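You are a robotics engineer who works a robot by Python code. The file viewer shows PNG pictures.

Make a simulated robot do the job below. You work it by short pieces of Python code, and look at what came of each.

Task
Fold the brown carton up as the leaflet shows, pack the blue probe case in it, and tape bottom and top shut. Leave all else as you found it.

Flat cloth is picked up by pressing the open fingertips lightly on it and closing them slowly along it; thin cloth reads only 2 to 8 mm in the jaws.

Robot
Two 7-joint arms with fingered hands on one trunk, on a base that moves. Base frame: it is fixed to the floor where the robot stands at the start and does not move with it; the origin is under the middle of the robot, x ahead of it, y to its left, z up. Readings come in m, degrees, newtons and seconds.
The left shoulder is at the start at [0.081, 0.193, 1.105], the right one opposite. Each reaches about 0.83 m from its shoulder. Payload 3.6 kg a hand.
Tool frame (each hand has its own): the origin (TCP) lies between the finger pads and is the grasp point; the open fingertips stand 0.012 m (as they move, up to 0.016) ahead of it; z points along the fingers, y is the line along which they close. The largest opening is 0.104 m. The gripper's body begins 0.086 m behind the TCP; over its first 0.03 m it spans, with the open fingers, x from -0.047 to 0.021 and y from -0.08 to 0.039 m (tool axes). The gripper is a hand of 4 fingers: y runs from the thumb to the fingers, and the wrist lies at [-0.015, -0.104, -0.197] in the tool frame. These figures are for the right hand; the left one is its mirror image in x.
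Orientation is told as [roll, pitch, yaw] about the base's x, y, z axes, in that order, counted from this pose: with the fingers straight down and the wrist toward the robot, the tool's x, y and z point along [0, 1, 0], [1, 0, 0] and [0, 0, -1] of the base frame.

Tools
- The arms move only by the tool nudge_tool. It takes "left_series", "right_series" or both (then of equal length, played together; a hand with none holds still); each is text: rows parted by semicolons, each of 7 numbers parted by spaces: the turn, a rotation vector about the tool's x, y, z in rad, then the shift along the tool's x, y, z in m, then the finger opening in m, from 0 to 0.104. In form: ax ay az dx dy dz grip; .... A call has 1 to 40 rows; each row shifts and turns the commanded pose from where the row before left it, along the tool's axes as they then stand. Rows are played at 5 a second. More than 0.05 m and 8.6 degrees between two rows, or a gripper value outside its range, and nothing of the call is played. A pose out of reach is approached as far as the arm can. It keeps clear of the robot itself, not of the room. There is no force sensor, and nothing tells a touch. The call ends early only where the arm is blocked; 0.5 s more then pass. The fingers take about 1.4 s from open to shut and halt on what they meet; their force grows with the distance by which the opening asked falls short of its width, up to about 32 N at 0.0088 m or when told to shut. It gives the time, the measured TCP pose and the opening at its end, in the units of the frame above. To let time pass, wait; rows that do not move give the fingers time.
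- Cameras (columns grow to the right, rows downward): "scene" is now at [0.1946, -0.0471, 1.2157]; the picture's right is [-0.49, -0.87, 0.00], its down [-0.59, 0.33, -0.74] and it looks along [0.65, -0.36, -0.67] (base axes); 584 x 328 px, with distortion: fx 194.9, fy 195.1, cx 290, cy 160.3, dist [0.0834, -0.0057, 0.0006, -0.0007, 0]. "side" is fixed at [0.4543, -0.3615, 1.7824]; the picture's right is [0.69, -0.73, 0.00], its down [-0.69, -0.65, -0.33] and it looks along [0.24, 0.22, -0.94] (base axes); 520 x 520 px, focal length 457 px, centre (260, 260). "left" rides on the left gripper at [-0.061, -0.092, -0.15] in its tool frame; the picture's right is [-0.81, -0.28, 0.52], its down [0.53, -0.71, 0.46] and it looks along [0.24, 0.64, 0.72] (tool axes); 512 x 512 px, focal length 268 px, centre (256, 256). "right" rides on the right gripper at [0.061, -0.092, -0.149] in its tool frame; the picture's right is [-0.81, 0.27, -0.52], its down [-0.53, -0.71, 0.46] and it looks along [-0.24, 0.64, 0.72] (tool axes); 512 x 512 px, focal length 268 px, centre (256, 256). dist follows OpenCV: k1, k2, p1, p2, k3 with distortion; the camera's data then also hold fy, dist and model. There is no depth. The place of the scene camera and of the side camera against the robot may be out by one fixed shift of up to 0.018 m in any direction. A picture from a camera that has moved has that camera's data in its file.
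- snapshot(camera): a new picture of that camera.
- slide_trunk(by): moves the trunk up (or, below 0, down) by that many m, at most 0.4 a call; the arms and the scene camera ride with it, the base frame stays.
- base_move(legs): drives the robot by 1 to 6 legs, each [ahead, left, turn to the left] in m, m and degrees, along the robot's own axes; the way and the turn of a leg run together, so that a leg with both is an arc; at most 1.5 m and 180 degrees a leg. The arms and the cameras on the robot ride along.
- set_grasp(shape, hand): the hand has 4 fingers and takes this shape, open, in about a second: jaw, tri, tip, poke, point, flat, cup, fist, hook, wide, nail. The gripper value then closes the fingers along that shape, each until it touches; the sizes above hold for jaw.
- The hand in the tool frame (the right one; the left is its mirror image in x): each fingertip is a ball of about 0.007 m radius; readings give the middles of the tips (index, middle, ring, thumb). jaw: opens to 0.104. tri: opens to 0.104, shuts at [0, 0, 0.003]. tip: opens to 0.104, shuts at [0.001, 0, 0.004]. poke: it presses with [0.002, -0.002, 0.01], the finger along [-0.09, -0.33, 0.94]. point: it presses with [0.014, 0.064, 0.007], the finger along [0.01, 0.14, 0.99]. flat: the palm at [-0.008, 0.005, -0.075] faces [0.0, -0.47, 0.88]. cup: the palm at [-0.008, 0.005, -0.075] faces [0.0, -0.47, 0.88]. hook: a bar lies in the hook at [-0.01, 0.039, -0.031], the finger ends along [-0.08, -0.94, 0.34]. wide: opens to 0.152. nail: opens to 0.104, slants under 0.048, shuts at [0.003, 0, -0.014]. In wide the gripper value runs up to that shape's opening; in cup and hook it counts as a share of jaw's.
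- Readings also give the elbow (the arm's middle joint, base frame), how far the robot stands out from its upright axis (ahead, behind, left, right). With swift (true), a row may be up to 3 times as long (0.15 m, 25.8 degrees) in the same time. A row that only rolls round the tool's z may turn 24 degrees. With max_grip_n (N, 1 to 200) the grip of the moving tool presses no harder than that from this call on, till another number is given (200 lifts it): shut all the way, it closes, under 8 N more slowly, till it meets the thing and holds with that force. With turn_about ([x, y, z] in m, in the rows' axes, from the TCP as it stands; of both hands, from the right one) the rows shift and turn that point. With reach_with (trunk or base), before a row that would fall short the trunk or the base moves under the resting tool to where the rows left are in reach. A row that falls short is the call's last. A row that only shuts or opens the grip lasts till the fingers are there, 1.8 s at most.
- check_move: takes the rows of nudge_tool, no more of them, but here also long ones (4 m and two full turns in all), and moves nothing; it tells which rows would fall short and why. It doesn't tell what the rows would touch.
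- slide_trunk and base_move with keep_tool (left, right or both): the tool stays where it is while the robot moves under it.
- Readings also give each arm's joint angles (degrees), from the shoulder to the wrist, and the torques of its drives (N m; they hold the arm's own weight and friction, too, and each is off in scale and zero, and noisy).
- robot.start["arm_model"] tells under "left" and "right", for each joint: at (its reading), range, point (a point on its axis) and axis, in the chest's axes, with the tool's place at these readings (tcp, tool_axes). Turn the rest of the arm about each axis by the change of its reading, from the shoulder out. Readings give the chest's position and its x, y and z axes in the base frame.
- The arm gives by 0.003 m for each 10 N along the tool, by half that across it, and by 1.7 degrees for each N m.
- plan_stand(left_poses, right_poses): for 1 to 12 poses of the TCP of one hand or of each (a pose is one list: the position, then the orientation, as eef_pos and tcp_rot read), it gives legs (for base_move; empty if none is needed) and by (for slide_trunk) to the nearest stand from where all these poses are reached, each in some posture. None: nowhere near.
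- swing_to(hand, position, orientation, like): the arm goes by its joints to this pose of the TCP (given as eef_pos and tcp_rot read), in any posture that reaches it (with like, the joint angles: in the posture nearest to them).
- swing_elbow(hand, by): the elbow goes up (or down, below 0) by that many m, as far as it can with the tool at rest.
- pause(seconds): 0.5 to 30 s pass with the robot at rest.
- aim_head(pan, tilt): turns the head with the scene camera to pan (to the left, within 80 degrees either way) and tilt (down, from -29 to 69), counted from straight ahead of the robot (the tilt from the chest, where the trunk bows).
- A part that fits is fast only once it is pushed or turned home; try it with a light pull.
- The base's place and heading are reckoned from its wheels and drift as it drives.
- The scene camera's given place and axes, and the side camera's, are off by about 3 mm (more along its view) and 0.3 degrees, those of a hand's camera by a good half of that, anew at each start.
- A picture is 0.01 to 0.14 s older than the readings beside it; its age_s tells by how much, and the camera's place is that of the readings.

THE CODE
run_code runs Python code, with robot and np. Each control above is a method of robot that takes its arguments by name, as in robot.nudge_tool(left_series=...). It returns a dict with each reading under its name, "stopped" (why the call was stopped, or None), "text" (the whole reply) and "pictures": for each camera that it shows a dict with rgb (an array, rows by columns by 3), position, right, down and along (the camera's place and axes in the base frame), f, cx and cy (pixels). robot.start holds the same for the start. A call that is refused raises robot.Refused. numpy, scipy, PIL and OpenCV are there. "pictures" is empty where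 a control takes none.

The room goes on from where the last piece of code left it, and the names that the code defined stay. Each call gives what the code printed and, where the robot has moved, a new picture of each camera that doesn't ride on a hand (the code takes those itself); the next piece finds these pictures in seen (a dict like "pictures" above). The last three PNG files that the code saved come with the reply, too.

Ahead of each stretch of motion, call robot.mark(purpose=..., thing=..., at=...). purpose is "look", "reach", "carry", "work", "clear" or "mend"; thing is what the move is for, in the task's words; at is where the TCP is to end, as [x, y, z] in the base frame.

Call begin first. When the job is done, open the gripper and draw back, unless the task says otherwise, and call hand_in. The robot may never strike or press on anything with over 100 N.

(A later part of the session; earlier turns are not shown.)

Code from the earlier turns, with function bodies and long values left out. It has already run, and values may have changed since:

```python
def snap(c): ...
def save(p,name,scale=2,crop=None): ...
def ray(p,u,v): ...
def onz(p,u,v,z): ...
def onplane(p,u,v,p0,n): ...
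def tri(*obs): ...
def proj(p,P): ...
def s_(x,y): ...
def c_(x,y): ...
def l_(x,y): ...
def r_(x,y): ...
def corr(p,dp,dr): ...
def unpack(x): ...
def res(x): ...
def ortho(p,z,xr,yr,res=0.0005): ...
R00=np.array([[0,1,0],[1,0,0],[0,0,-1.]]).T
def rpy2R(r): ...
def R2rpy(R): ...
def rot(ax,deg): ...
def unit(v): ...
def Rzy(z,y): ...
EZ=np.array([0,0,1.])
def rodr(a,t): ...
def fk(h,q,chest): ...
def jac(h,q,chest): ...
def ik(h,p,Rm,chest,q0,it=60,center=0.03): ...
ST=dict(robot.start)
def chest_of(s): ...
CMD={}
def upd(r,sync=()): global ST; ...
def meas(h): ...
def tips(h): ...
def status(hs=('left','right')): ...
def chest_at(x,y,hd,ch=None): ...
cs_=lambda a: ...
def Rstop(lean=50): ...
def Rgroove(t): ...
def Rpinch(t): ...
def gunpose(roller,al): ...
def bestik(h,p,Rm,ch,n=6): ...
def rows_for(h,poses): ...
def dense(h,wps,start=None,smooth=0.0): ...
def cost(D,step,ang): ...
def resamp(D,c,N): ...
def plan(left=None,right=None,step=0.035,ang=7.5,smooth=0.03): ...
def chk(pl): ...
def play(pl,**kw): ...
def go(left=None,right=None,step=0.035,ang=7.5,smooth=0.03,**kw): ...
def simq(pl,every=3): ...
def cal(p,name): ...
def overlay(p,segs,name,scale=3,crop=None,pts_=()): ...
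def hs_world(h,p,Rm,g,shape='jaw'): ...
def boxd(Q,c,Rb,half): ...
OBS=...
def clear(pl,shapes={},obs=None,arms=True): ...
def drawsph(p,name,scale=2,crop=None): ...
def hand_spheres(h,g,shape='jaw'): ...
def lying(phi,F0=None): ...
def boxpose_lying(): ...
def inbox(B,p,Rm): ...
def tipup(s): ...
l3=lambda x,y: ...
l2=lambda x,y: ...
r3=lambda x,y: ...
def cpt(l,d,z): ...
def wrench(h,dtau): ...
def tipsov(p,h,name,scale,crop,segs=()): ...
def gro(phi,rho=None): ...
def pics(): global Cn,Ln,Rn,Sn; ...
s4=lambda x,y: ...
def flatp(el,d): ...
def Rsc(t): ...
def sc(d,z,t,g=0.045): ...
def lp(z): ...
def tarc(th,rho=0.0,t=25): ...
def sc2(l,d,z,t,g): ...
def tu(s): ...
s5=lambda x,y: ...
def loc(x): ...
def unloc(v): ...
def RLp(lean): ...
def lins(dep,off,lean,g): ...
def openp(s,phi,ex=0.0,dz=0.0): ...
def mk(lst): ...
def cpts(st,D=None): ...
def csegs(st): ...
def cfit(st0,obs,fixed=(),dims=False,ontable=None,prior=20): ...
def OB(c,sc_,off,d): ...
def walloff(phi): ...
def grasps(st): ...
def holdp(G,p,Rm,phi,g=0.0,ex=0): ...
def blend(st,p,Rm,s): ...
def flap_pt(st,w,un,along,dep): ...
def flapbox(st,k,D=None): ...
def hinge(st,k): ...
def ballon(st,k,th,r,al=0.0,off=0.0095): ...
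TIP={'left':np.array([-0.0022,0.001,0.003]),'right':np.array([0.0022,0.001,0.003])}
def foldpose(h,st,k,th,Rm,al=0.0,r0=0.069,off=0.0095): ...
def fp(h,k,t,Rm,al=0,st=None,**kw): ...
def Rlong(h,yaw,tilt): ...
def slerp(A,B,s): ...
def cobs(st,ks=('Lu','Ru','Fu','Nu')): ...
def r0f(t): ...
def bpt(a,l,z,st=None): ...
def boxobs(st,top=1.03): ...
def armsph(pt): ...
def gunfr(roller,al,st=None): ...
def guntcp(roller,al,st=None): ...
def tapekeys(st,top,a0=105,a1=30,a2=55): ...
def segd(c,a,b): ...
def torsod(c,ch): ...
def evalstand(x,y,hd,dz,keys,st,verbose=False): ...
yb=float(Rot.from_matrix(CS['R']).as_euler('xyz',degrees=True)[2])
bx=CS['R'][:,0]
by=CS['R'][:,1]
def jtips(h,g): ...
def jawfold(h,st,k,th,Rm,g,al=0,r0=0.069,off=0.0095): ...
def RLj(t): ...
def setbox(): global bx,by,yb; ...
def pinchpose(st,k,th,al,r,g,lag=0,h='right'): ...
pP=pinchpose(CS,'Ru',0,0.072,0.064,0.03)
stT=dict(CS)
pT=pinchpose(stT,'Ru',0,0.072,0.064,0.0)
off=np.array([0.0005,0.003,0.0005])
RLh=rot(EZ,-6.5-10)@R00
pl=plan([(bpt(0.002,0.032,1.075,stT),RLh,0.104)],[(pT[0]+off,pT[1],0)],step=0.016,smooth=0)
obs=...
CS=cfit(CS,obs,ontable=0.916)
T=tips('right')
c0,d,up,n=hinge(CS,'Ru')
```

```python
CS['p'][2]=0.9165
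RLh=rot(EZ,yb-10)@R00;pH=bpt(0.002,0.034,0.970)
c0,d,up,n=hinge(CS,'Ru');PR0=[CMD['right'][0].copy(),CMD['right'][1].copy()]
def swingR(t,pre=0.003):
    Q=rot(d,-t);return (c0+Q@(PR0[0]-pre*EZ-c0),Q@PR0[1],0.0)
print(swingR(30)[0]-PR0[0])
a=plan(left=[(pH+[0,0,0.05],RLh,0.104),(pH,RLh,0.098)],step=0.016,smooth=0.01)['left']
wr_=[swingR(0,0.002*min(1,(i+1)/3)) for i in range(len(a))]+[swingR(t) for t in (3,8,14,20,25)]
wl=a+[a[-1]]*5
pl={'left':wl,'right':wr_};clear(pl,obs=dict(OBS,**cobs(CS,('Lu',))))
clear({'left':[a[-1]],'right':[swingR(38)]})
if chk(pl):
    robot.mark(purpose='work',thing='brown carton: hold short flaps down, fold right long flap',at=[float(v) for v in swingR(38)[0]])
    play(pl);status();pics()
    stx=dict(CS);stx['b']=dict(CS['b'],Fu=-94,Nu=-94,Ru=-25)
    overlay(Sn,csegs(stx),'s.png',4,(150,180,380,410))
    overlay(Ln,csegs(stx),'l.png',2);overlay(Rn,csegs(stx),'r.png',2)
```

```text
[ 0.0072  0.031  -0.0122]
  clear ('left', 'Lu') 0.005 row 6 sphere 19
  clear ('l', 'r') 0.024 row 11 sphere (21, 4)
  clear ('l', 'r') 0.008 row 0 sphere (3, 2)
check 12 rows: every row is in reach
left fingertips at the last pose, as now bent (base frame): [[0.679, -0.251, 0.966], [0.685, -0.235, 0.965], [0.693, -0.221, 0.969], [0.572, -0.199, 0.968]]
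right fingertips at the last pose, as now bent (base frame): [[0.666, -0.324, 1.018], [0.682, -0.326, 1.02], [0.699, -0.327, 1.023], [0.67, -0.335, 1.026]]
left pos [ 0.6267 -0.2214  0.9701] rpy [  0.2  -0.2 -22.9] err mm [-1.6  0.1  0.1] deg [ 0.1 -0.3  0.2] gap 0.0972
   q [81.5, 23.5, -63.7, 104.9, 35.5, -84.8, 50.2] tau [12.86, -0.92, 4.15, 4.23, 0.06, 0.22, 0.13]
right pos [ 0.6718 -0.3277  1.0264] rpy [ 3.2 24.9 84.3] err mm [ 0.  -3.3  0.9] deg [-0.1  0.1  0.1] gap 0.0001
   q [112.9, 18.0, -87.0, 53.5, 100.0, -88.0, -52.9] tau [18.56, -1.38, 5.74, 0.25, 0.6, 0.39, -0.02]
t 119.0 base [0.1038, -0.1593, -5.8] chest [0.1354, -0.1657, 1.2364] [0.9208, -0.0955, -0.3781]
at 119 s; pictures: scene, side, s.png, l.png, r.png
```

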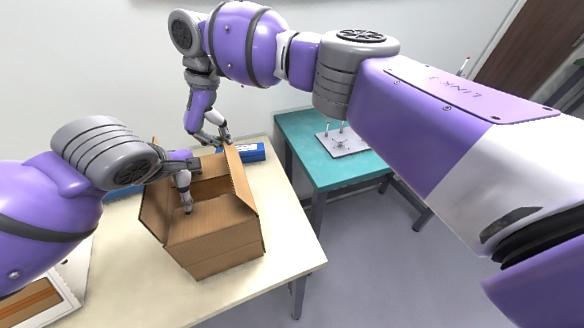

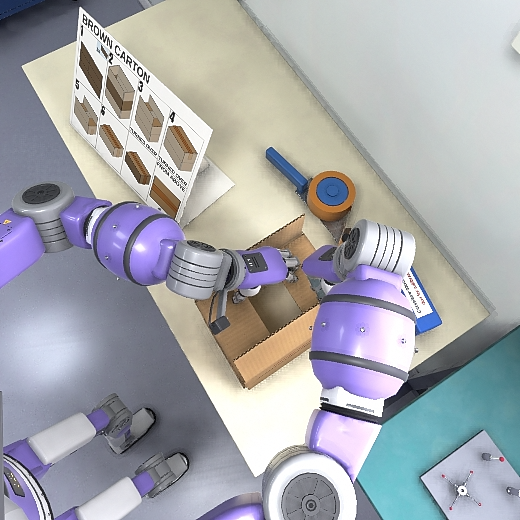

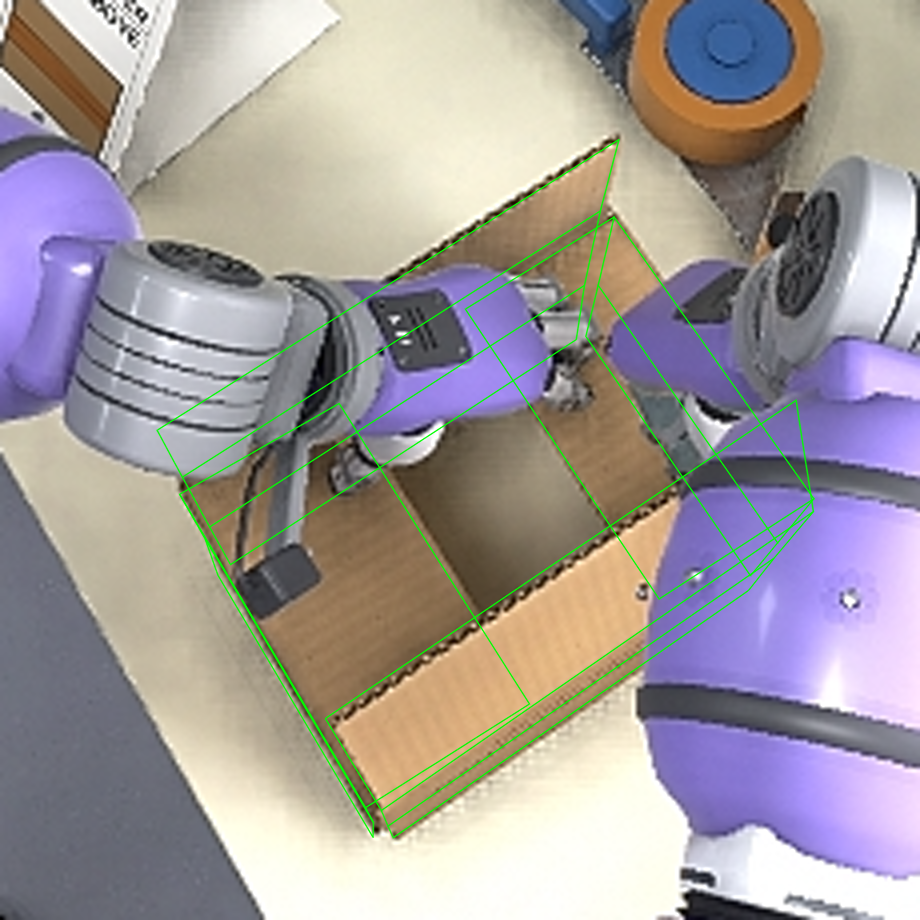

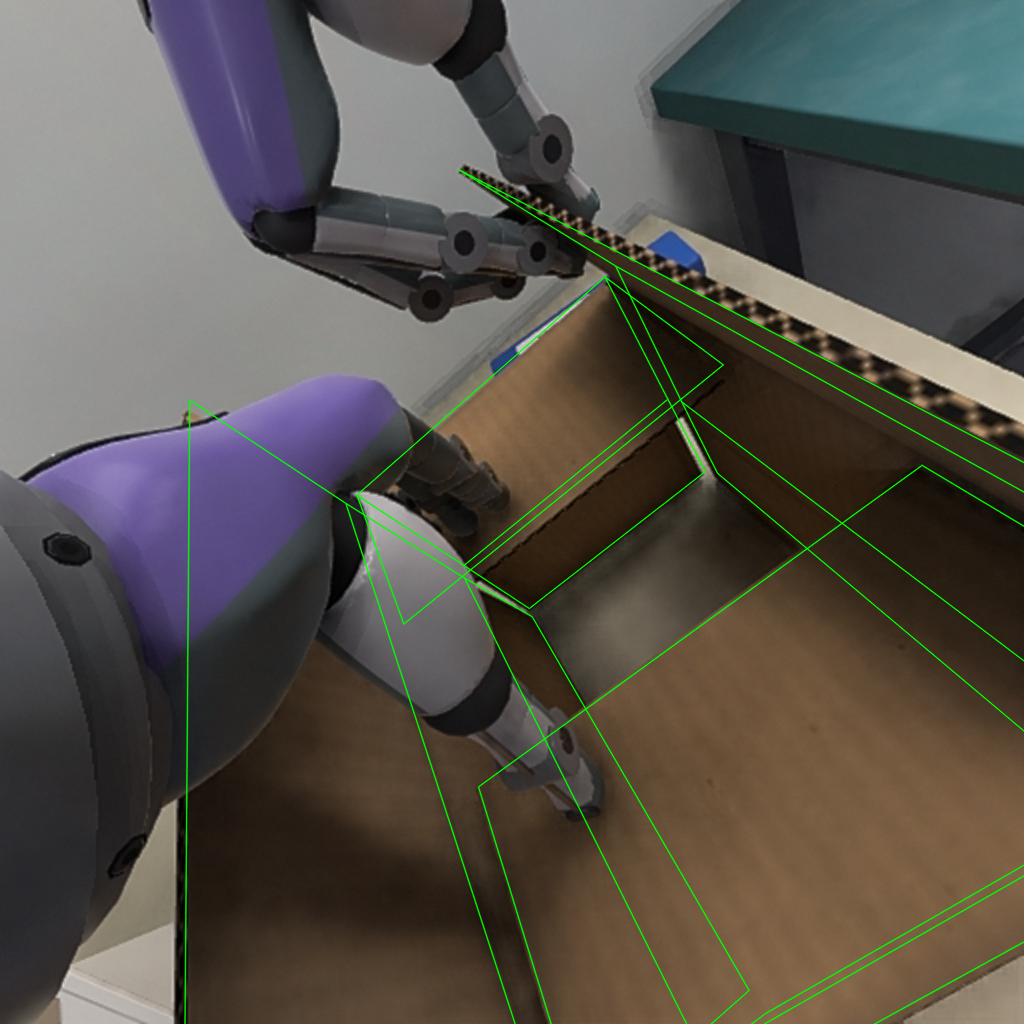

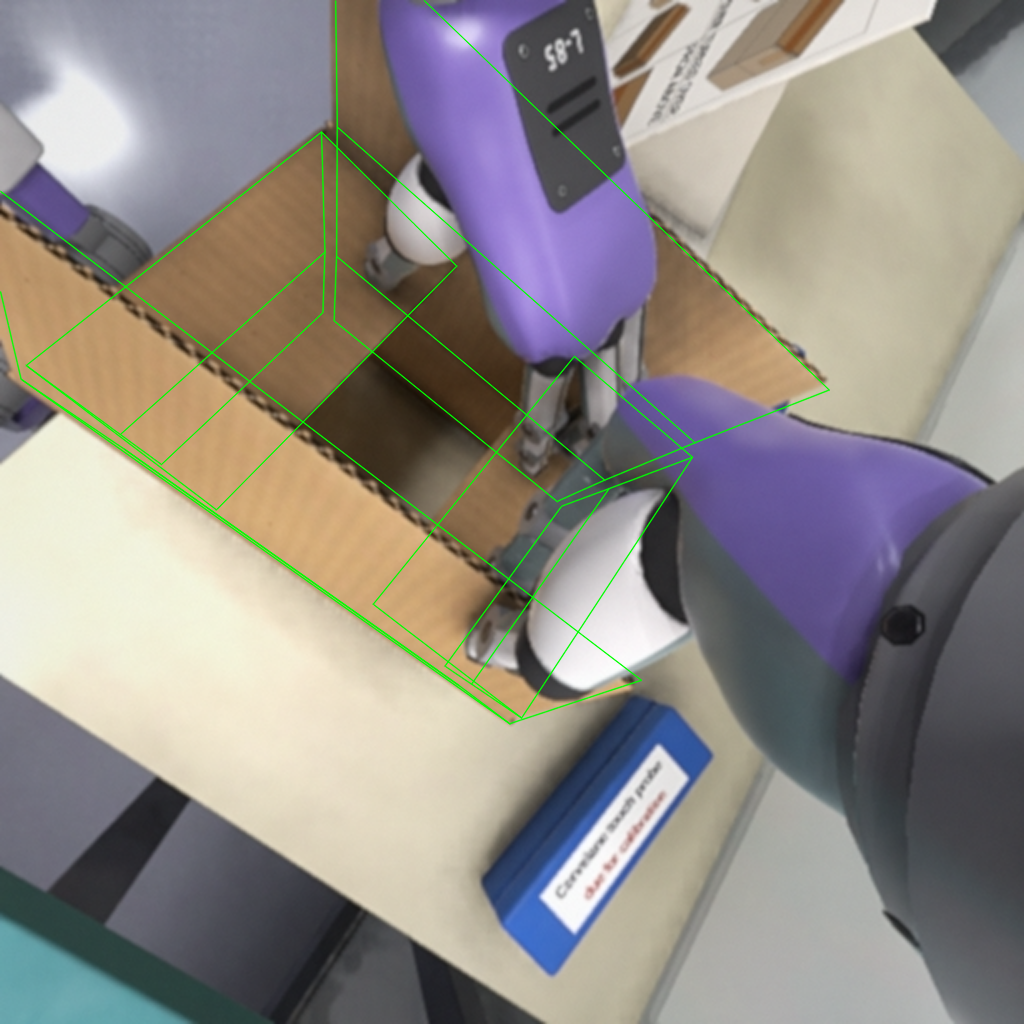

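```python
RLl=Rlong('left',45,30);RRl=Rlong('right',58,30)
pL0=fp('left','Lu',-11,RLl,0,r0=0.072)
a=plan(left=[(pH+[0,0,0.025],RLh,0.09),(bpt(-0.015,0.04,1.075),RLh,0.06),(bpt(-0.01,0.125,1.09),slerp(RLh,RLl,0.7),0.05),(pL0[0]+0.025*by+[0,0,0.045],RLl,0.05)],step=0.025,ang=7,smooth=0.014)['left']
n_=len(a);ts=np.interp(np.arange(n_+2),[0,n_-5,n_+1],[25,27,46])
pl={'left':a+[a[-1]]*2,'right':[swingR(t) for t in ts]};print(n_,ts.round())
clear(pl,obs=dict(OBS,**cobs(CS,('Lu',))))
if chk(pl):
    robot.mark(purpose='work',thing='brown carton: crease the right long flap',at=[float(v) for v in swingR(46)[0]])
    play(pl);status();pics()
    stx=dict(CS);stx['b']=dict(CS['b'],Fu=-88,Nu=-88,Ru=-44)
    overlay(Sn,csegs(stx),'s.png',4,(150,180,380,410))
    overlay(Ln,csegs(stx),'l.png',2);overlay(Rn,csegs(stx),'r.png',2)
```

```text
11 [25. 25. 26. 26. 26. 27. 27. 30. 33. 36. 40. 43. 46.]
  clear ('left', 'Lu') 0.016 row 5 sphere 15
  clear ('right', 'Lu') 0.024 row 12 sphere 19
  clear ('l', 'r') 0.012 row 2 sphere (2, 4)
check 13 rows: every row is in reach
left fingertips at the last pose, as now bent (base frame): [[0.677, -0.17, 1.1], [0.691, -0.163, 1.094], [0.704, -0.154, 1.092], [0.619, -0.082, 1.059]]
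right fingertips at the last pose, as now bent (base frame): [[0.67, -0.308, 1.006], [0.687, -0.31, 1.005], [0.703, -0.311, 1.007], [0.674, -0.316, 1.015]]
left pos [ 0.651  -0.1235  1.0838] rpy [-22.2 -20.7 -53.9] err mm [-1.5 -0.9  1. ] deg [ 0.  -0.   0.1] gap 0.0502
   q [73.1, 40.1, -32.4, 92.6, 95.1, -67.2, -13.1] tau [14.72, 2.8, 4.47, 4.46, 0.75, 0.57, 0.02]
right pos [ 0.6762 -0.3073  1.0199] rpy [ 6.2 44.3 85.9] err mm [ 0.2 -1.2  8.3] deg [ 1.3 -0.5 -0.1] gap 0.0009
   q [113.7, -1.5, -95.1, 31.5, 91.6, -96.6, -55.0] tau [8.9, -0.88, 1.36, 0.52, 0.61, 1.54, -0.03]
t 122.7 base [0.1038, -0.1593, -5.8] chest [0.1357, -0.1653, 1.2358] [0.9215, -0.0957, -0.3764]
at 123 s; pictures: scene, side, s.png, l.png, r.png
```

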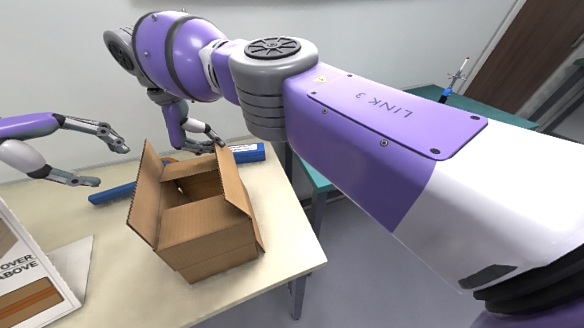

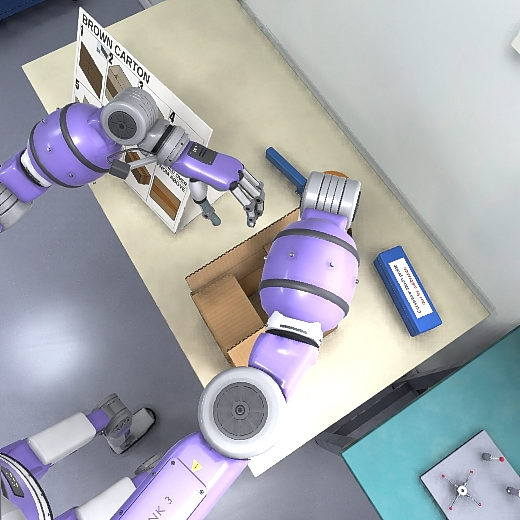

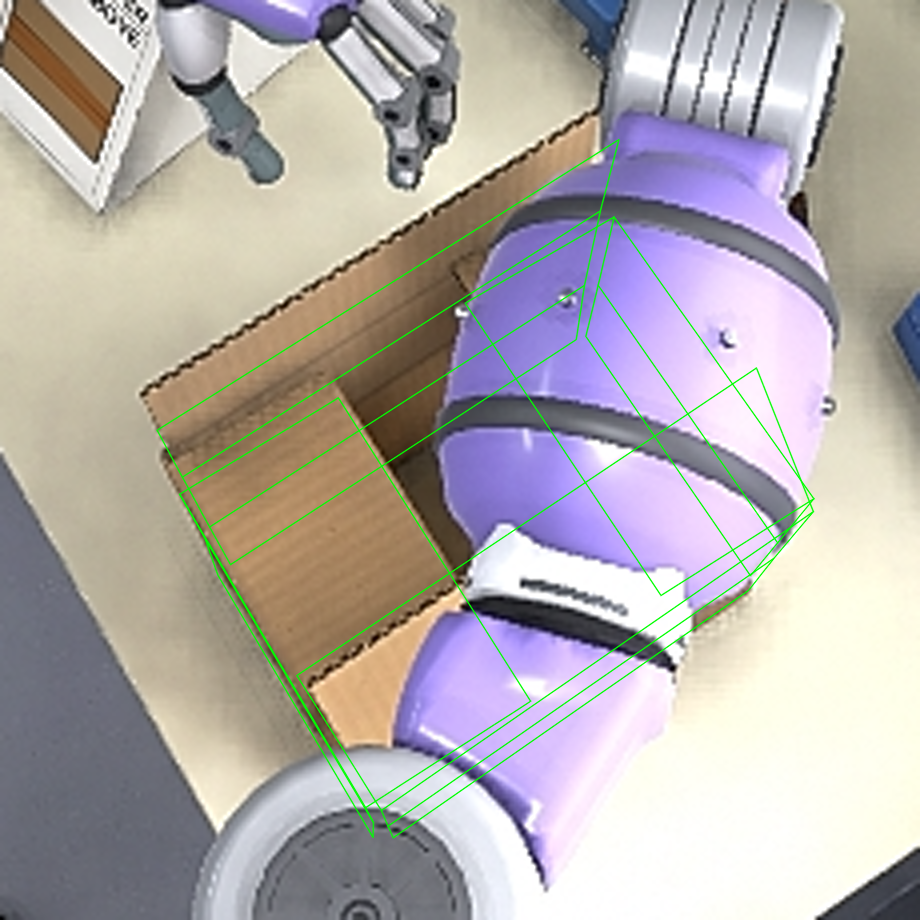

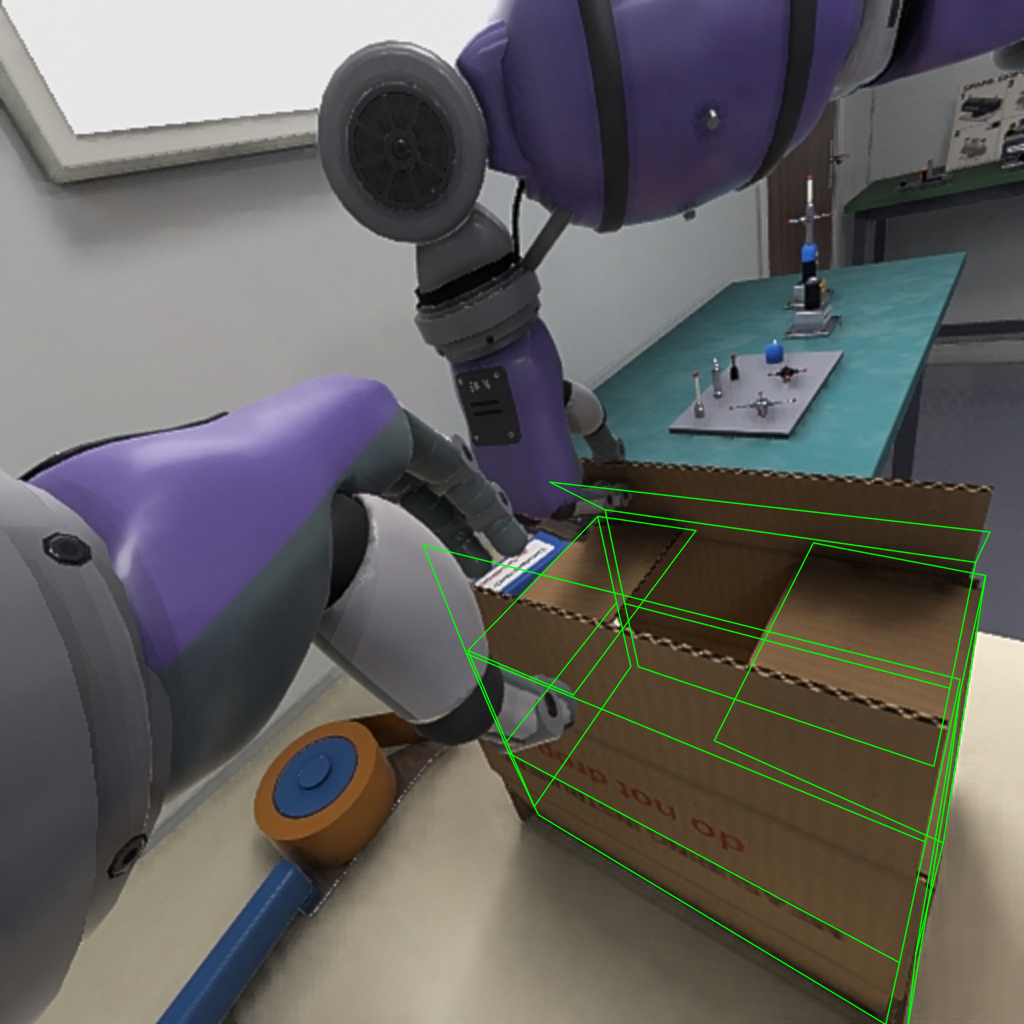

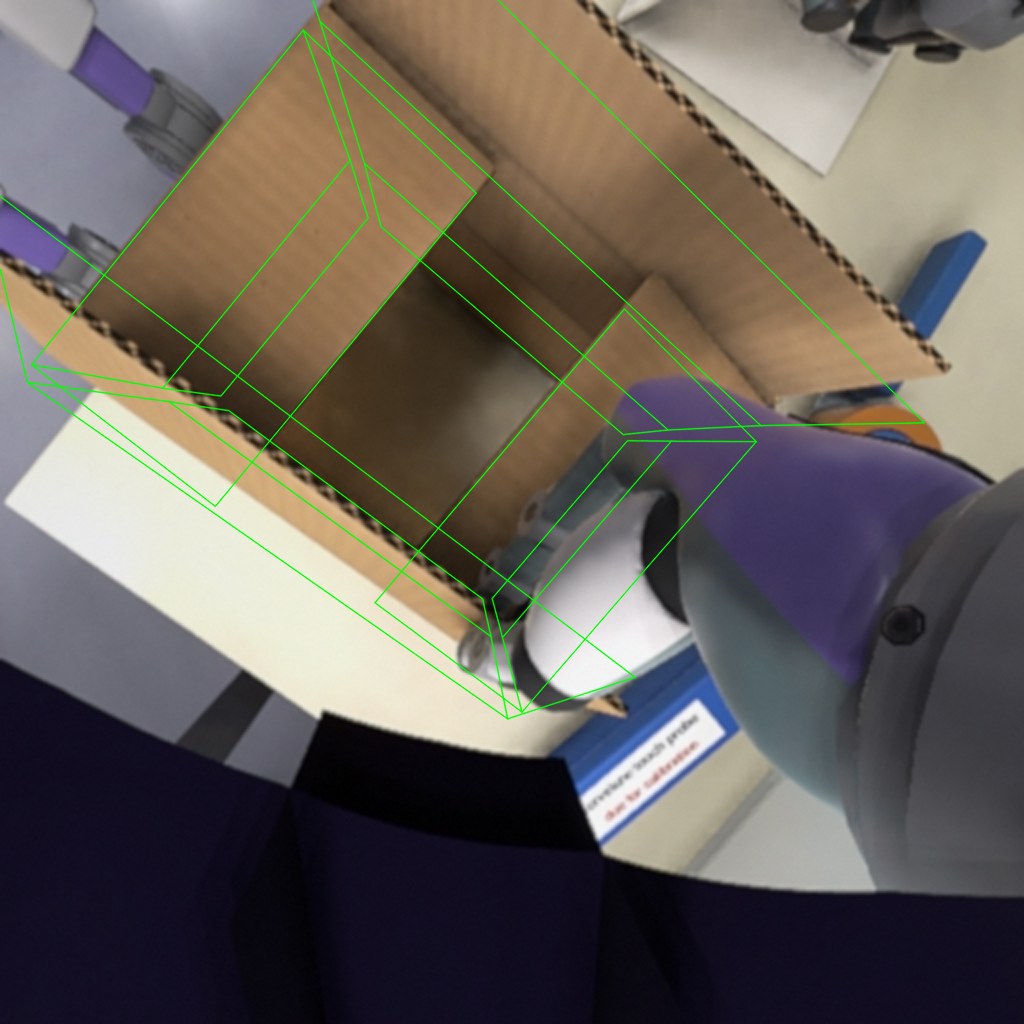

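```python
obs=OB(Sn,4,(150,180),dict(Lu1=(141,394),Nuh0=(165,456),Nu0=(328,376),Ru0=(308,683),Fu1=(452,266)))\
+OB(Ln,2,(0,0),dict(Ru0=(991,488),Lu1=(946,724),Ruh0=(977,578)))\
+OB(Rn,2,(0,0),dict(Nu0=(495,168),Fu1=(657,272),Lu0=(948,367),Nuh0=(326,3),Fuh1=(778,402),Ru1=(627,712)))
st2=cfit(stx,obs,prior=30)
overlay(Ln,csegs(st2),'l.png',2);overlay(Cn,csegs(st2),'c.png',5,(100,110,300,300))
T=tips('right');c0_,d_,up_,n_=hinge(st2,'Ru');print(((T-c0_)@np.stack([d_,n_,up_],1)).round(4),ST['right_fingertips'])
print('force R',wrench('right',np.array(ST['right_joint torques'])-[20.8,-1.5,5.7,0.3,0.6,0.2,0]).round(1))
```

```text
p [ 0.621  -0.2386  0.9132] loc [0.0186 0.0235 0.9132] rpy [ -0.2   1.3 -12.3] phi 87.0 {'Ru': -23.8, 'Rd': 0.5, 'Fu': -81.0, 'Fd': -0.2, 'Lu': 0.4, 'Ld': -1.8, 'Nu': -88.3, 'Nd': 2.6}
res px [('Nuh0', 3.2), ('Ru0', 1.6), ('Ru0', 1.8), ('Lu0', 4.6), ('Fuh1', 5.4), ('Ru1', 3.9)] rms 2.57 lowest 0.7743
[[ 0.0641 -0.0256  0.0547]
 [ 0.0801 -0.0289  0.0548]
 [ 0.0968 -0.0297  0.0578]
 [ 0.07   -0.0177  0.0634]] [[0.0066, -0.0003, 0.0033], [-0.0095, 0.0006, 0.001], [-0.026, -0.0024, -0.0016], [0.0018, -0.0125, 0.0027]]
force R [-0.3  1.5 24.5  0.6  0.1 -0. ]
at 123 s; pictures: l.png, c.png
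```

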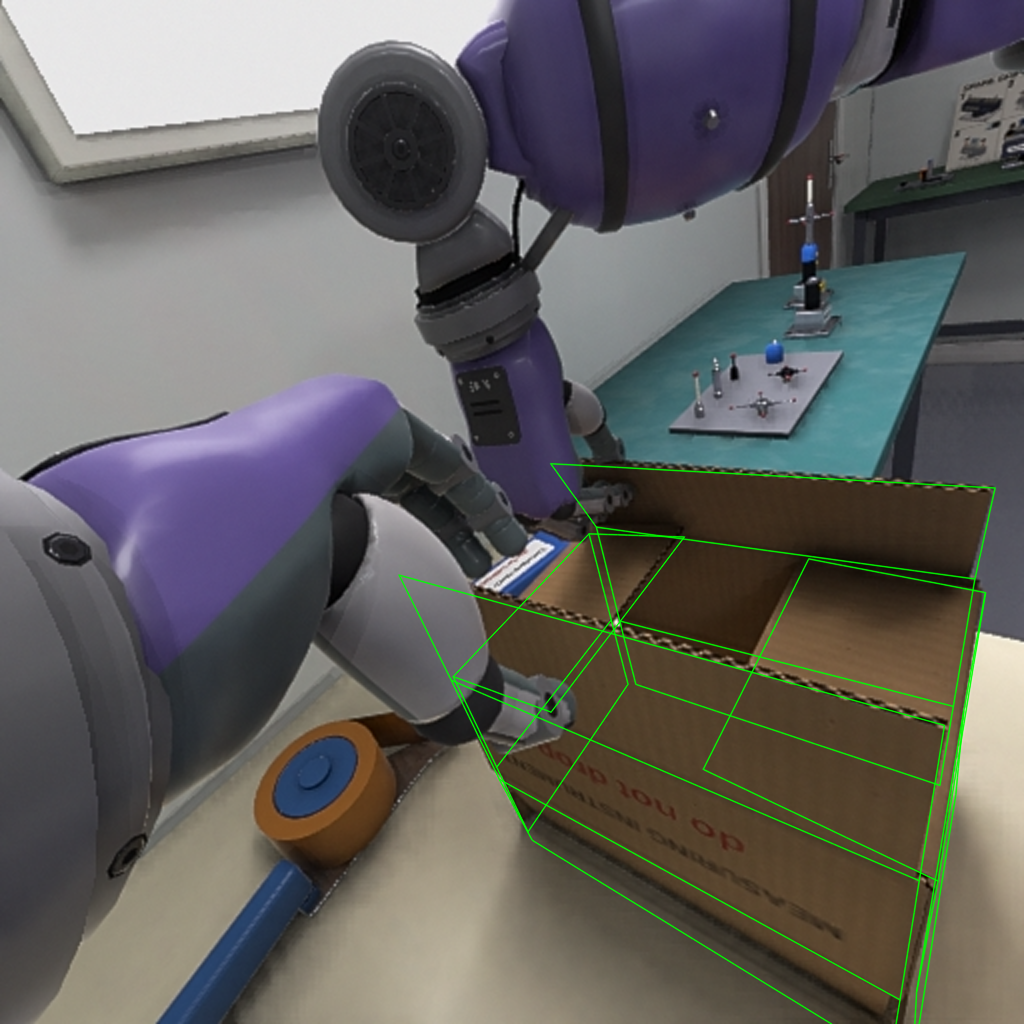

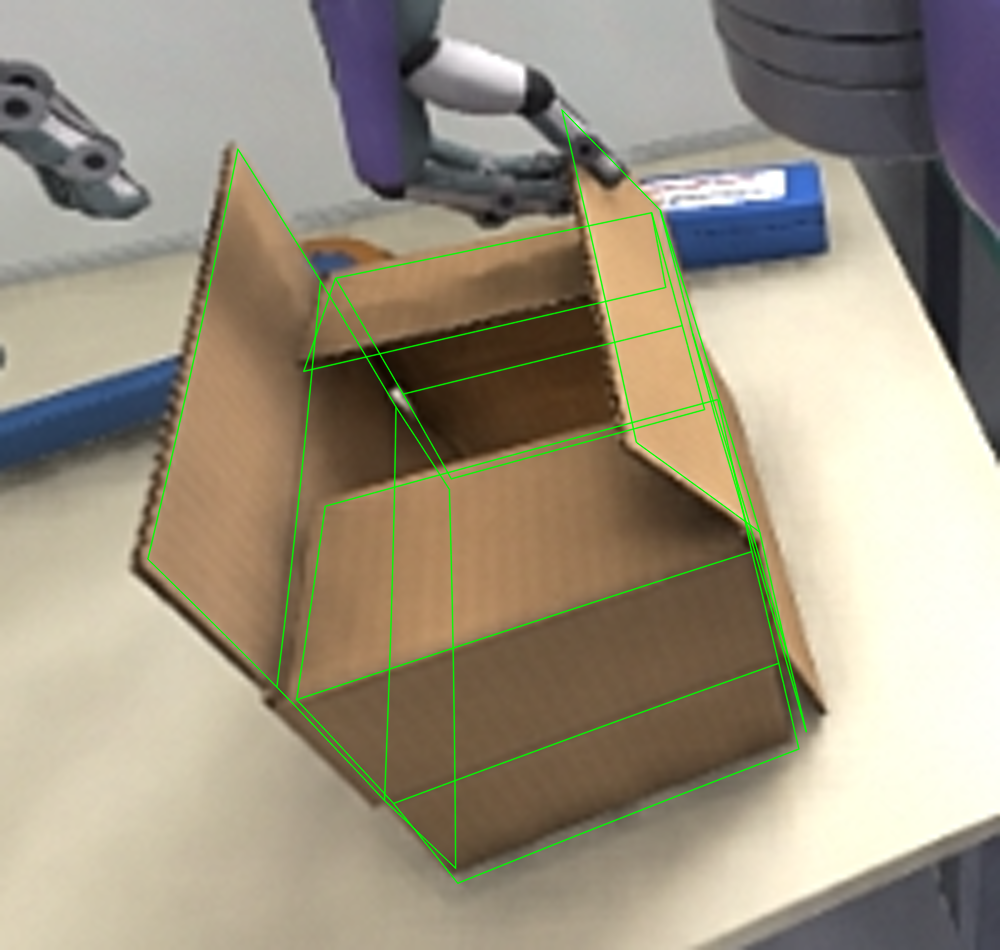

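```python
c0,d,up,n=hinge(CS,'Ru')
PIV=np.array([0,-0.004,0.003]);pp0=PR0[0]+PR0[1]@PIV
print('pinch point rel hinge',(pp0-c0)@np.stack([d,n,up],1))
def swingR2(t,tilt,pre=0.003,g=0.0):
    Rm=rot(d,-tilt)@PR0[1];return (c0+rot(d,-t)@(pp0-pre*EZ-c0)-Rm@PIV,Rm,g)
def hh(h1,P1,s1,h2,P2,s2):
    c1,r1=hs_world(h1,*P1,s1);c2,r2=hs_world(h2,*P2,s2);return (np.linalg.norm(c1[:,None]-c2[None],axis=2)-r1[:,None]-r2[None]).min()
st52=dict(CS);st52['b']=dict(CS['b'],Ru=-52,Nu=-90,Fu=-97,Lu=0)
out=[]
for yaw in (0,-15,-30,-45):
 for pit in (10,20,30,40):
  for roll in (-10,0,10):
   for l in (0.02,0.035,0.05):
    Rm=rot(bx,roll)@rot(by,-pit)@rot(EZ,yb+yaw)@R00
    tip=bpt(0.056,l,0.965);P_=(tip-Rm@TIP['left'],Rm,0)
    c,r=hs_world('left',*P_,'poke')
    d1=min(hh('left',P_,'poke','right',swingR2(t,ti),'jaw') for t,ti in((27,15),(40,20),(52,24)))
    d2=min((boxd(c,*flapbox(st52,k))-r).min() for k in('Lu','Ru','Nu'))
    out.append((min(d1,d2),d1,d2,yaw,pit,roll,l))
for o in sorted(out,reverse=True)[:10]:
    Rm=rot(bx,o[5])@rot(by,-o[4])@rot(EZ,yb+o[3])@R00
    q,e,m,pt=ik('left',bpt(0.056,o[6],0.965),Rm,chest_of(ST),np.array(ST['left_joint angles']),40);print(np.round(o,3),round(e,3),round(m),q.round())
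```

```text
pinch point rel hinge [0.071  0.0028 0.064 ]
[-0.004 -0.004  0.007  0.    30.    10.     0.035] 0.0 36 [ 59.  13. -53. 104. -16. -74.  45.]
[-0.005 -0.005 -0.     0.    20.     0.     0.035] 0.0 38 [ 68.  17. -56. 103.   3. -77.  53.]
[-0.005 -0.005  0.002  0.    20.    10.     0.05 ] 0.0 33 [ 70.  17. -59. 102.   0. -82.  48.]
[-0.006 -0.002 -0.006  0.    40.     0.     0.02 ] 0.0 33 [ 48.  10. -46. 105. -28. -58.  51.]
[ -0.006  -0.006  -0.002 -15.     20.     10.      0.05 ] 0.0 41 [ 73.  22. -61. 103.  12. -74.  36.]
[ -0.007  -0.003  -0.007 -15.     40.     10.      0.02 ] 0.0 38 [ 53.  15. -51. 106. -18. -57.  31.]
[ -0.007  -0.004  -0.007   0.     20.    -10.      0.02 ] 0.0 40 [ 65.  17. -53. 103.   6. -72.  58.]
[-0.008 -0.008  0.005  0.    30.     0.     0.02 ] 0.0 36 [ 57.  13. -51. 105. -14. -70.  51.]
[-0.008  0.006 -0.008  0.    30.    10.     0.05 ] 0.0 38 [ 58.  15. -52. 105. -15. -73.  44.]
[ -0.008   0.004  -0.008   0.     40.    -10.      0.02 ] 0.0 33 [ 45.  10. -42. 106. -26. -54.  56.]
at 123 s; pictures: none, as the robot has not moved
```

```python
st52['b']['Ru']=-46
out=[]
for yaw in (15,0,-15,-30):
 for pit in (20,30,40):
  for roll in (0,10,20):
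   for l in (0.025,0.035,0.045,0.055):
    Rm=rot(bx,roll)@rot(by,-pit)@rot(EZ,yb+yaw)@R00
    tip=bpt(0.051,l,0.966);P_=(tip-Rm@TIP['left'],Rm,0)
    c,r=hs_world('left',*P_,'poke')
    d1=min(hh('left',P_,'poke','right',swingR2(t,ti),'jaw') for t,ti in((27,12),(38,14),(47,16)))
    d2=min((boxd(c,*flapbox(st52,k))-r).min() for k in('Lu','Ru','Nu'))
    out.append((min(d1,d2),d1,d2,yaw,pit,roll,l))
for o in sorted(out,reverse=True)[:10]:
    Rm=rot(bx,o[5])@rot(by,-o[4])@rot(EZ,yb+o[3])@R00
    q,e,m,pt=ik('left',bpt(0.051,o[6],0.966),Rm,chest_of(ST),np.array(ST['left_joint angles']),40);c,r=armsph(pt)
    print(np.round(o,3),round(e,3),round(m),q.round(),'arm-flap %.3f'%min((boxd(c,*flapbox(st52,k))-r).min() for k in('Lu','Ru')))
```

```text
[ 0.01   0.012  0.01  15.    30.    10.     0.035] 0.0 30 [ 55.   7. -51. 102. -27. -80.  54.] arm-flap 0.008
[ 0.008  0.013  0.008 15.    30.     0.     0.025] 0.0 31 [ 55.   8. -49. 104. -23. -78.  61.] arm-flap 0.016
[ 0.006  0.006  0.007  0.    20.    10.     0.045] 0.0 32 [ 70.  16. -59. 103.  -0. -83.  49.] arm-flap 0.007
[ 0.006  0.006  0.008 15.    20.     0.     0.025] 0.0 27 [ 66.  10. -55. 101.  -6. -88.  64.] arm-flap 0.002
[ 0.005  0.005  0.011 15.    20.    20.     0.055] 0.0 24 [ 61.   5. -52.  98. -23. -91.  45.] arm-flap 0.004
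[ 0.005  0.009  0.005 15.    20.    10.     0.045] 0.0 25 [ 65.   9. -55. 100. -12. -90.  56.] arm-flap 0.001
[ 0.004  0.004  0.004 15.    30.    10.     0.025] 0.0 28 [ 56.   5. -52. 101. -28. -81.  55.] arm-flap 0.004
[ 0.003  0.02   0.003 15.    30.    10.     0.045] 0.0 31 [ 55.   8. -50. 103. -27. -80.  54.] arm-flap 0.013
[  0.003   0.005   0.003 -15.     40.     20.      0.025] 0.0 38 [ 56.  16. -55. 106. -20. -63.  26.] arm-flap 0.008
[ 0.003  0.003  0.01   0.    20.    20.     0.055] 0.0 28 [ 71.  15. -62. 101.  -5. -87.  42.] arm-flap 0.001
at 123 s; pictures: none, as the robot has not moved
```

```python
RLp=rot(bx,8)@rot(by,-28)@rot(EZ,yb+8)@R00
def lpk(al,l,z): return (bpt(al,l,z)-RLp@TIP['left'],RLp,0)
robot.mark(purpose='mend',thing='brown carton: ease the wedged right flap',at=[float(v) for v in swingR2(27,14)[0]])
pl={'right':[swingR2(t,ti,0.0025) for t,ti in((41,40),(36,34),(32,28),(29,22),(27,17),(27,14))]}
if chk(pl):
    play(pl)
    robot.mark(purpose='mend',thing='brown carton: press the far short flap down',at=[float(v) for v in lpk(0.051,0.037,0.966)[0]])
    upd(robot.set_grasp(shape='poke',hand='left'));CMD['left'][2]=0.0
    status();pics()
    stx=dict(CS);stx['b']=dict(CS['b'],Fu=-80,Nu=-88,Ru=-25)
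    overlay(Sn,csegs(stx),'s.png',4,(150,180,380,410))
    overlay(Ln,csegs(stx),'l.png',2);overlay(Rn,csegs(stx),'r.png',2)
```

```text
check 6 rows: every row is in reach
right fingertips at the last pose, as now bent (base frame): [[0.666, -0.324, 1.022], [0.682, -0.326, 1.023], [0.698, -0.329, 1.025], [0.669, -0.337, 1.025]]
left pos [ 0.6512 -0.1237  1.0825] rpy [-22.2 -20.7 -54. ] err mm [-1.3 -1.1 -0.3] deg [ 0. -0. -0.] gap 0.0
   q [73.1, 40.1, -32.4, 92.7, 95.0, -67.2, -13.0] tau [14.07, 3.62, 4.82, 4.65, 0.57, 0.53, -0.03]
right pos [ 0.6726 -0.3257  1.0281] rpy [ 1.7 14.3 83.6] err mm [ 0.4 -3.2  2.1] deg [-0.4  0.1 -0.1] gap 0.0001
   q [109.8, 23.9, -81.7, 58.1, 103.9, -83.4, -55.3] tau [17.38, -1.17, 6.09, 0.59, 0.49, 0.68, 0.06]
t 125.8 base [0.1039, -0.1593, -5.8] chest [0.1365, -0.1651, 1.2372] [0.9211, -0.0956, -0.3773]
at 126 s; pictures: scene, side, s.png, l.png, r.png
```

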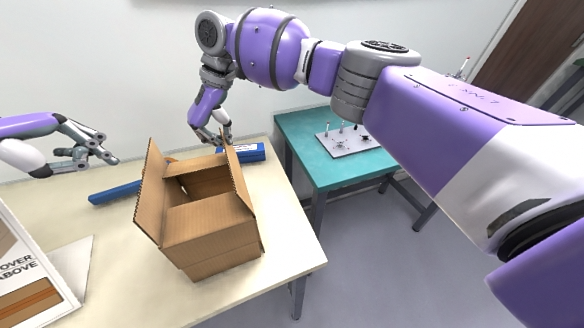

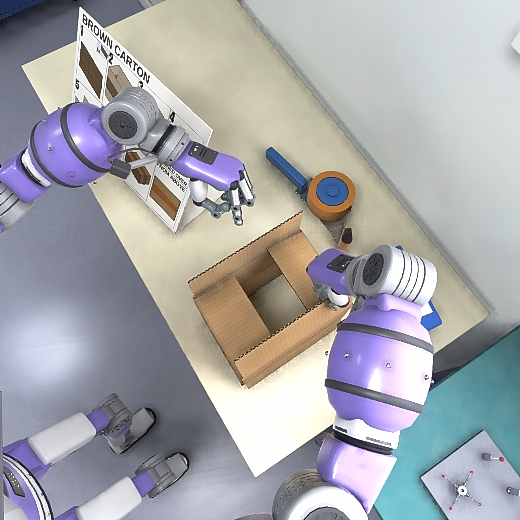

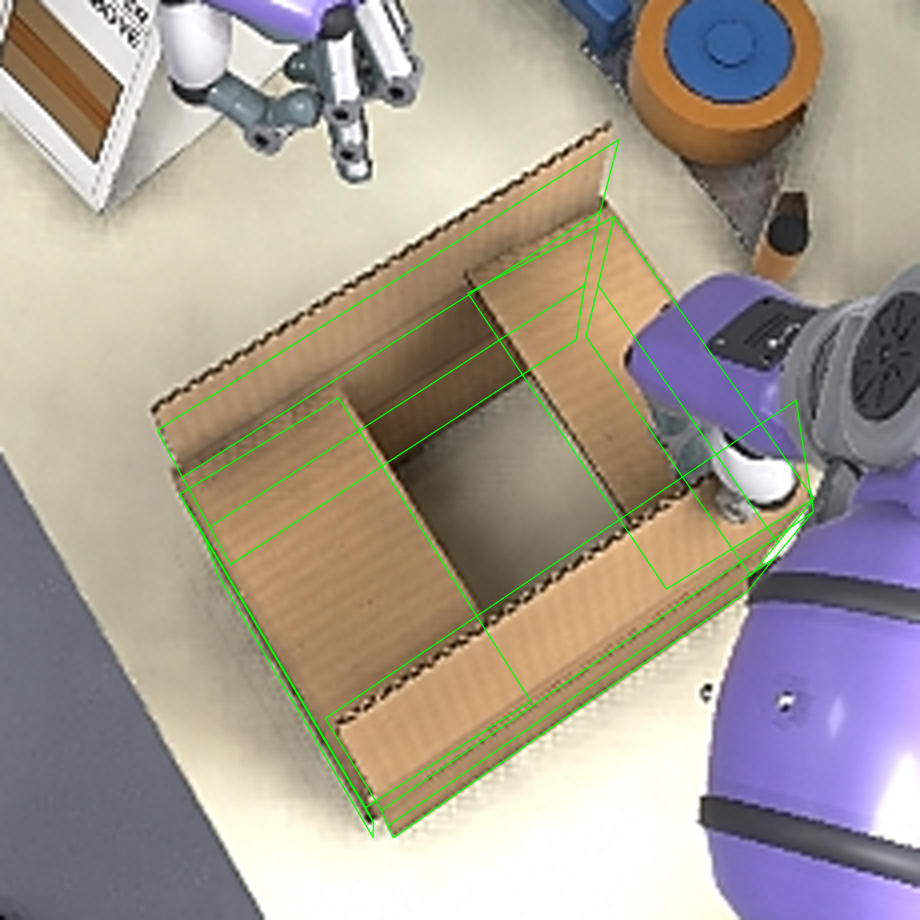

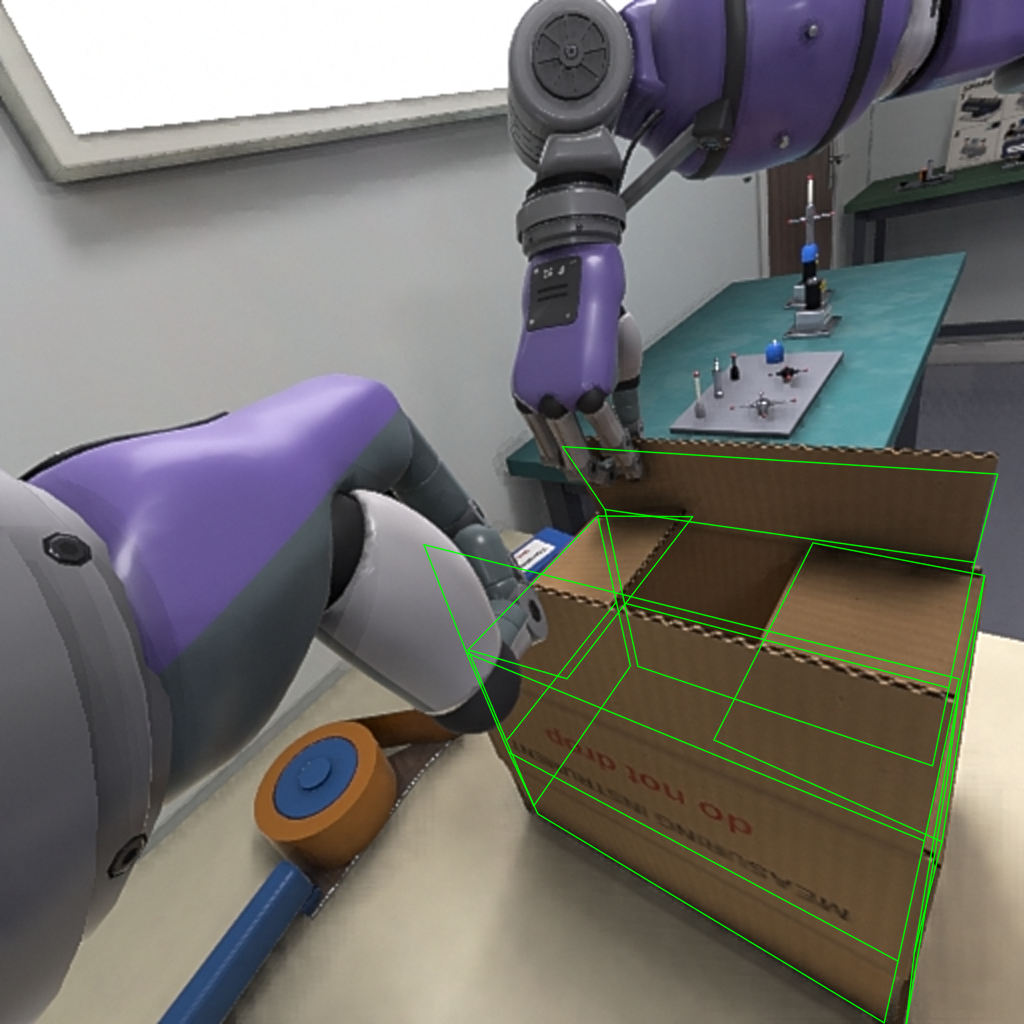

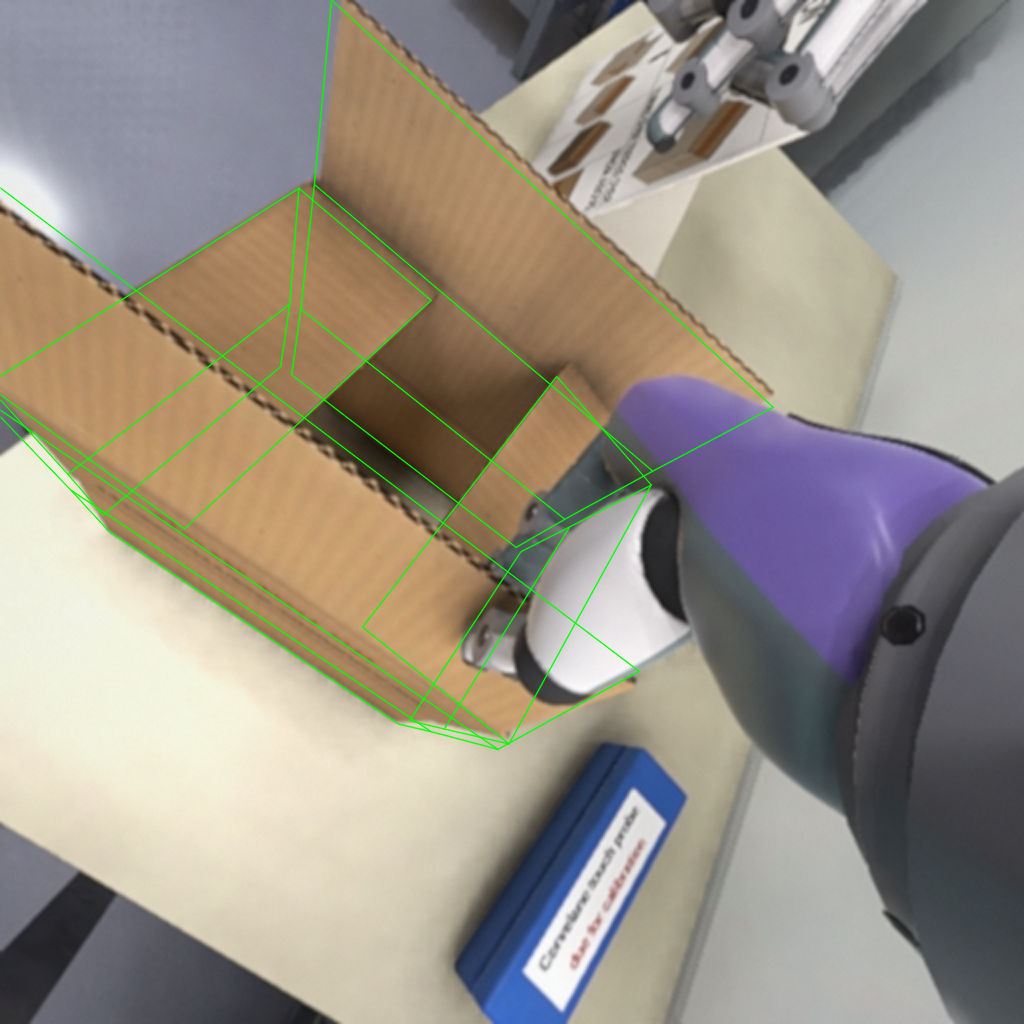

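```python
a=plan(left=[(bpt(0.03,0.075,1.095),slerp(RLl,RLp,0.6),0),lpk(0.045,0.041,1.05),lpk(0.051,0.041,1.0),lpk(0.051,0.041,0.975),lpk(0.051,0.038,0.963)],step=0.025,ang=7.5,smooth=0.012)['left']
r_=[tuple(CMD['right'])]*len(a)+[swingR2(t,ti,0.0025) for t,ti in((31,14),(36,14),(41,15),(45,16),(48,16))]
pl={'left':a+[a[-1]]*5,'right':r_};print(len(a))
stl=dict(CS);stl['p']=CS['p']+0.004*by;stl['b']=dict(CS['b'],Lu=0,Ru=-20)
clear(pl,obs=dict(OBS,**cobs(stl,('Lu',))));simq({'left':a},4)
if chk(pl):
    robot.mark(purpose='work',thing='brown carton: hold far short flap, fold right long flap',at=[float(v) for v in r_[-1][0]])
    play(pl);status();pics()
    stx=dict(CS);stx['b']=dict(CS['b'],Fu=-97,Nu=-88,Ru=-46)
    overlay(Cn,csegs(stx),'c.png',5,(100,110,300,300))
    overlay(Ln,csegs(stx),'l.png',2);overlay(Rn,csegs(stx),'r.png',2)
```

```text
12
  clear ('left', 'Lu') 0.004 row 11 sphere 28
  clear ('l', 'r') 0.011 row 16 sphere (4, 2)
left 0 [ 0.655 -0.135  1.085] e 0.000 m 44 [ 73.  42. -35. 100.  86. -62.  -2.] el [0.4  0.2  1.09] wr [0.61 0.04 1.22]
left 4 [ 0.665 -0.187  1.094] e 0.000 m 28 [ 80.  35. -50. 116.  36. -70.  44.] el [0.43 0.16 1.1 ] wr [ 0.53 -0.08  1.23]
left 8 [ 0.671 -0.223  1.038] e 0.000 m 24 [ 80.  20. -67. 111.  -1. -91.  64.] el [0.44 0.08 1.08] wr [ 0.49 -0.2   1.16]
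left 11 [ 0.675 -0.226  0.965] e 0.000 m 32 [ 71.  19. -68. 105. -10. -83.  67.] el [0.42 0.07 1.04] wr [ 0.49 -0.2   1.09]
check 17 rows: every row is in reach
left fingertips at the last pose, as now bent (base frame): [[0.681, -0.229, 0.963], [0.651, -0.218, 1.0], [0.645, -0.202, 1.005], [0.654, -0.237, 0.997]]
right fingertips at the last pose, as now bent (base frame): [[0.67, -0.306, 1.008], [0.686, -0.307, 1.01], [0.702, -0.31, 1.012], [0.673, -0.317, 1.012]]
left pos [ 0.6717 -0.2279  0.9649] rpy [  5.  -28.7  -8.4] err mm [-3.1 -1.5 -0.4] deg [ 0.2 -0.1 -0. ] gap 0.0
   q [69.1, 17.9, -66.5, 105.0, -11.1, -82.9, 65.0] tau [11.99, -2.13, 3.44, 5.29, -0.42, 0.1, 0.04]
right pos [ 0.6745 -0.308   1.0205] rpy [ 1.9 16.3 84.2] err mm [-1.9 -3.5  7.5] deg [-0.4  0.1  0.4] gap 0.0001
   q [109.8, 20.0, -82.5, 55.4, 102.2, -83.6, -54.4] tau [10.58, -2.06, 1.52, 0.47, 0.49, 0.42, 0.14]
t 129.7 base [0.1039, -0.1593, -5.8] chest [0.1361, -0.1658, 1.2374] [0.9211, -0.0957, -0.3774]
at 130 s; pictures: scene, side, c.png, l.png, r.png
```

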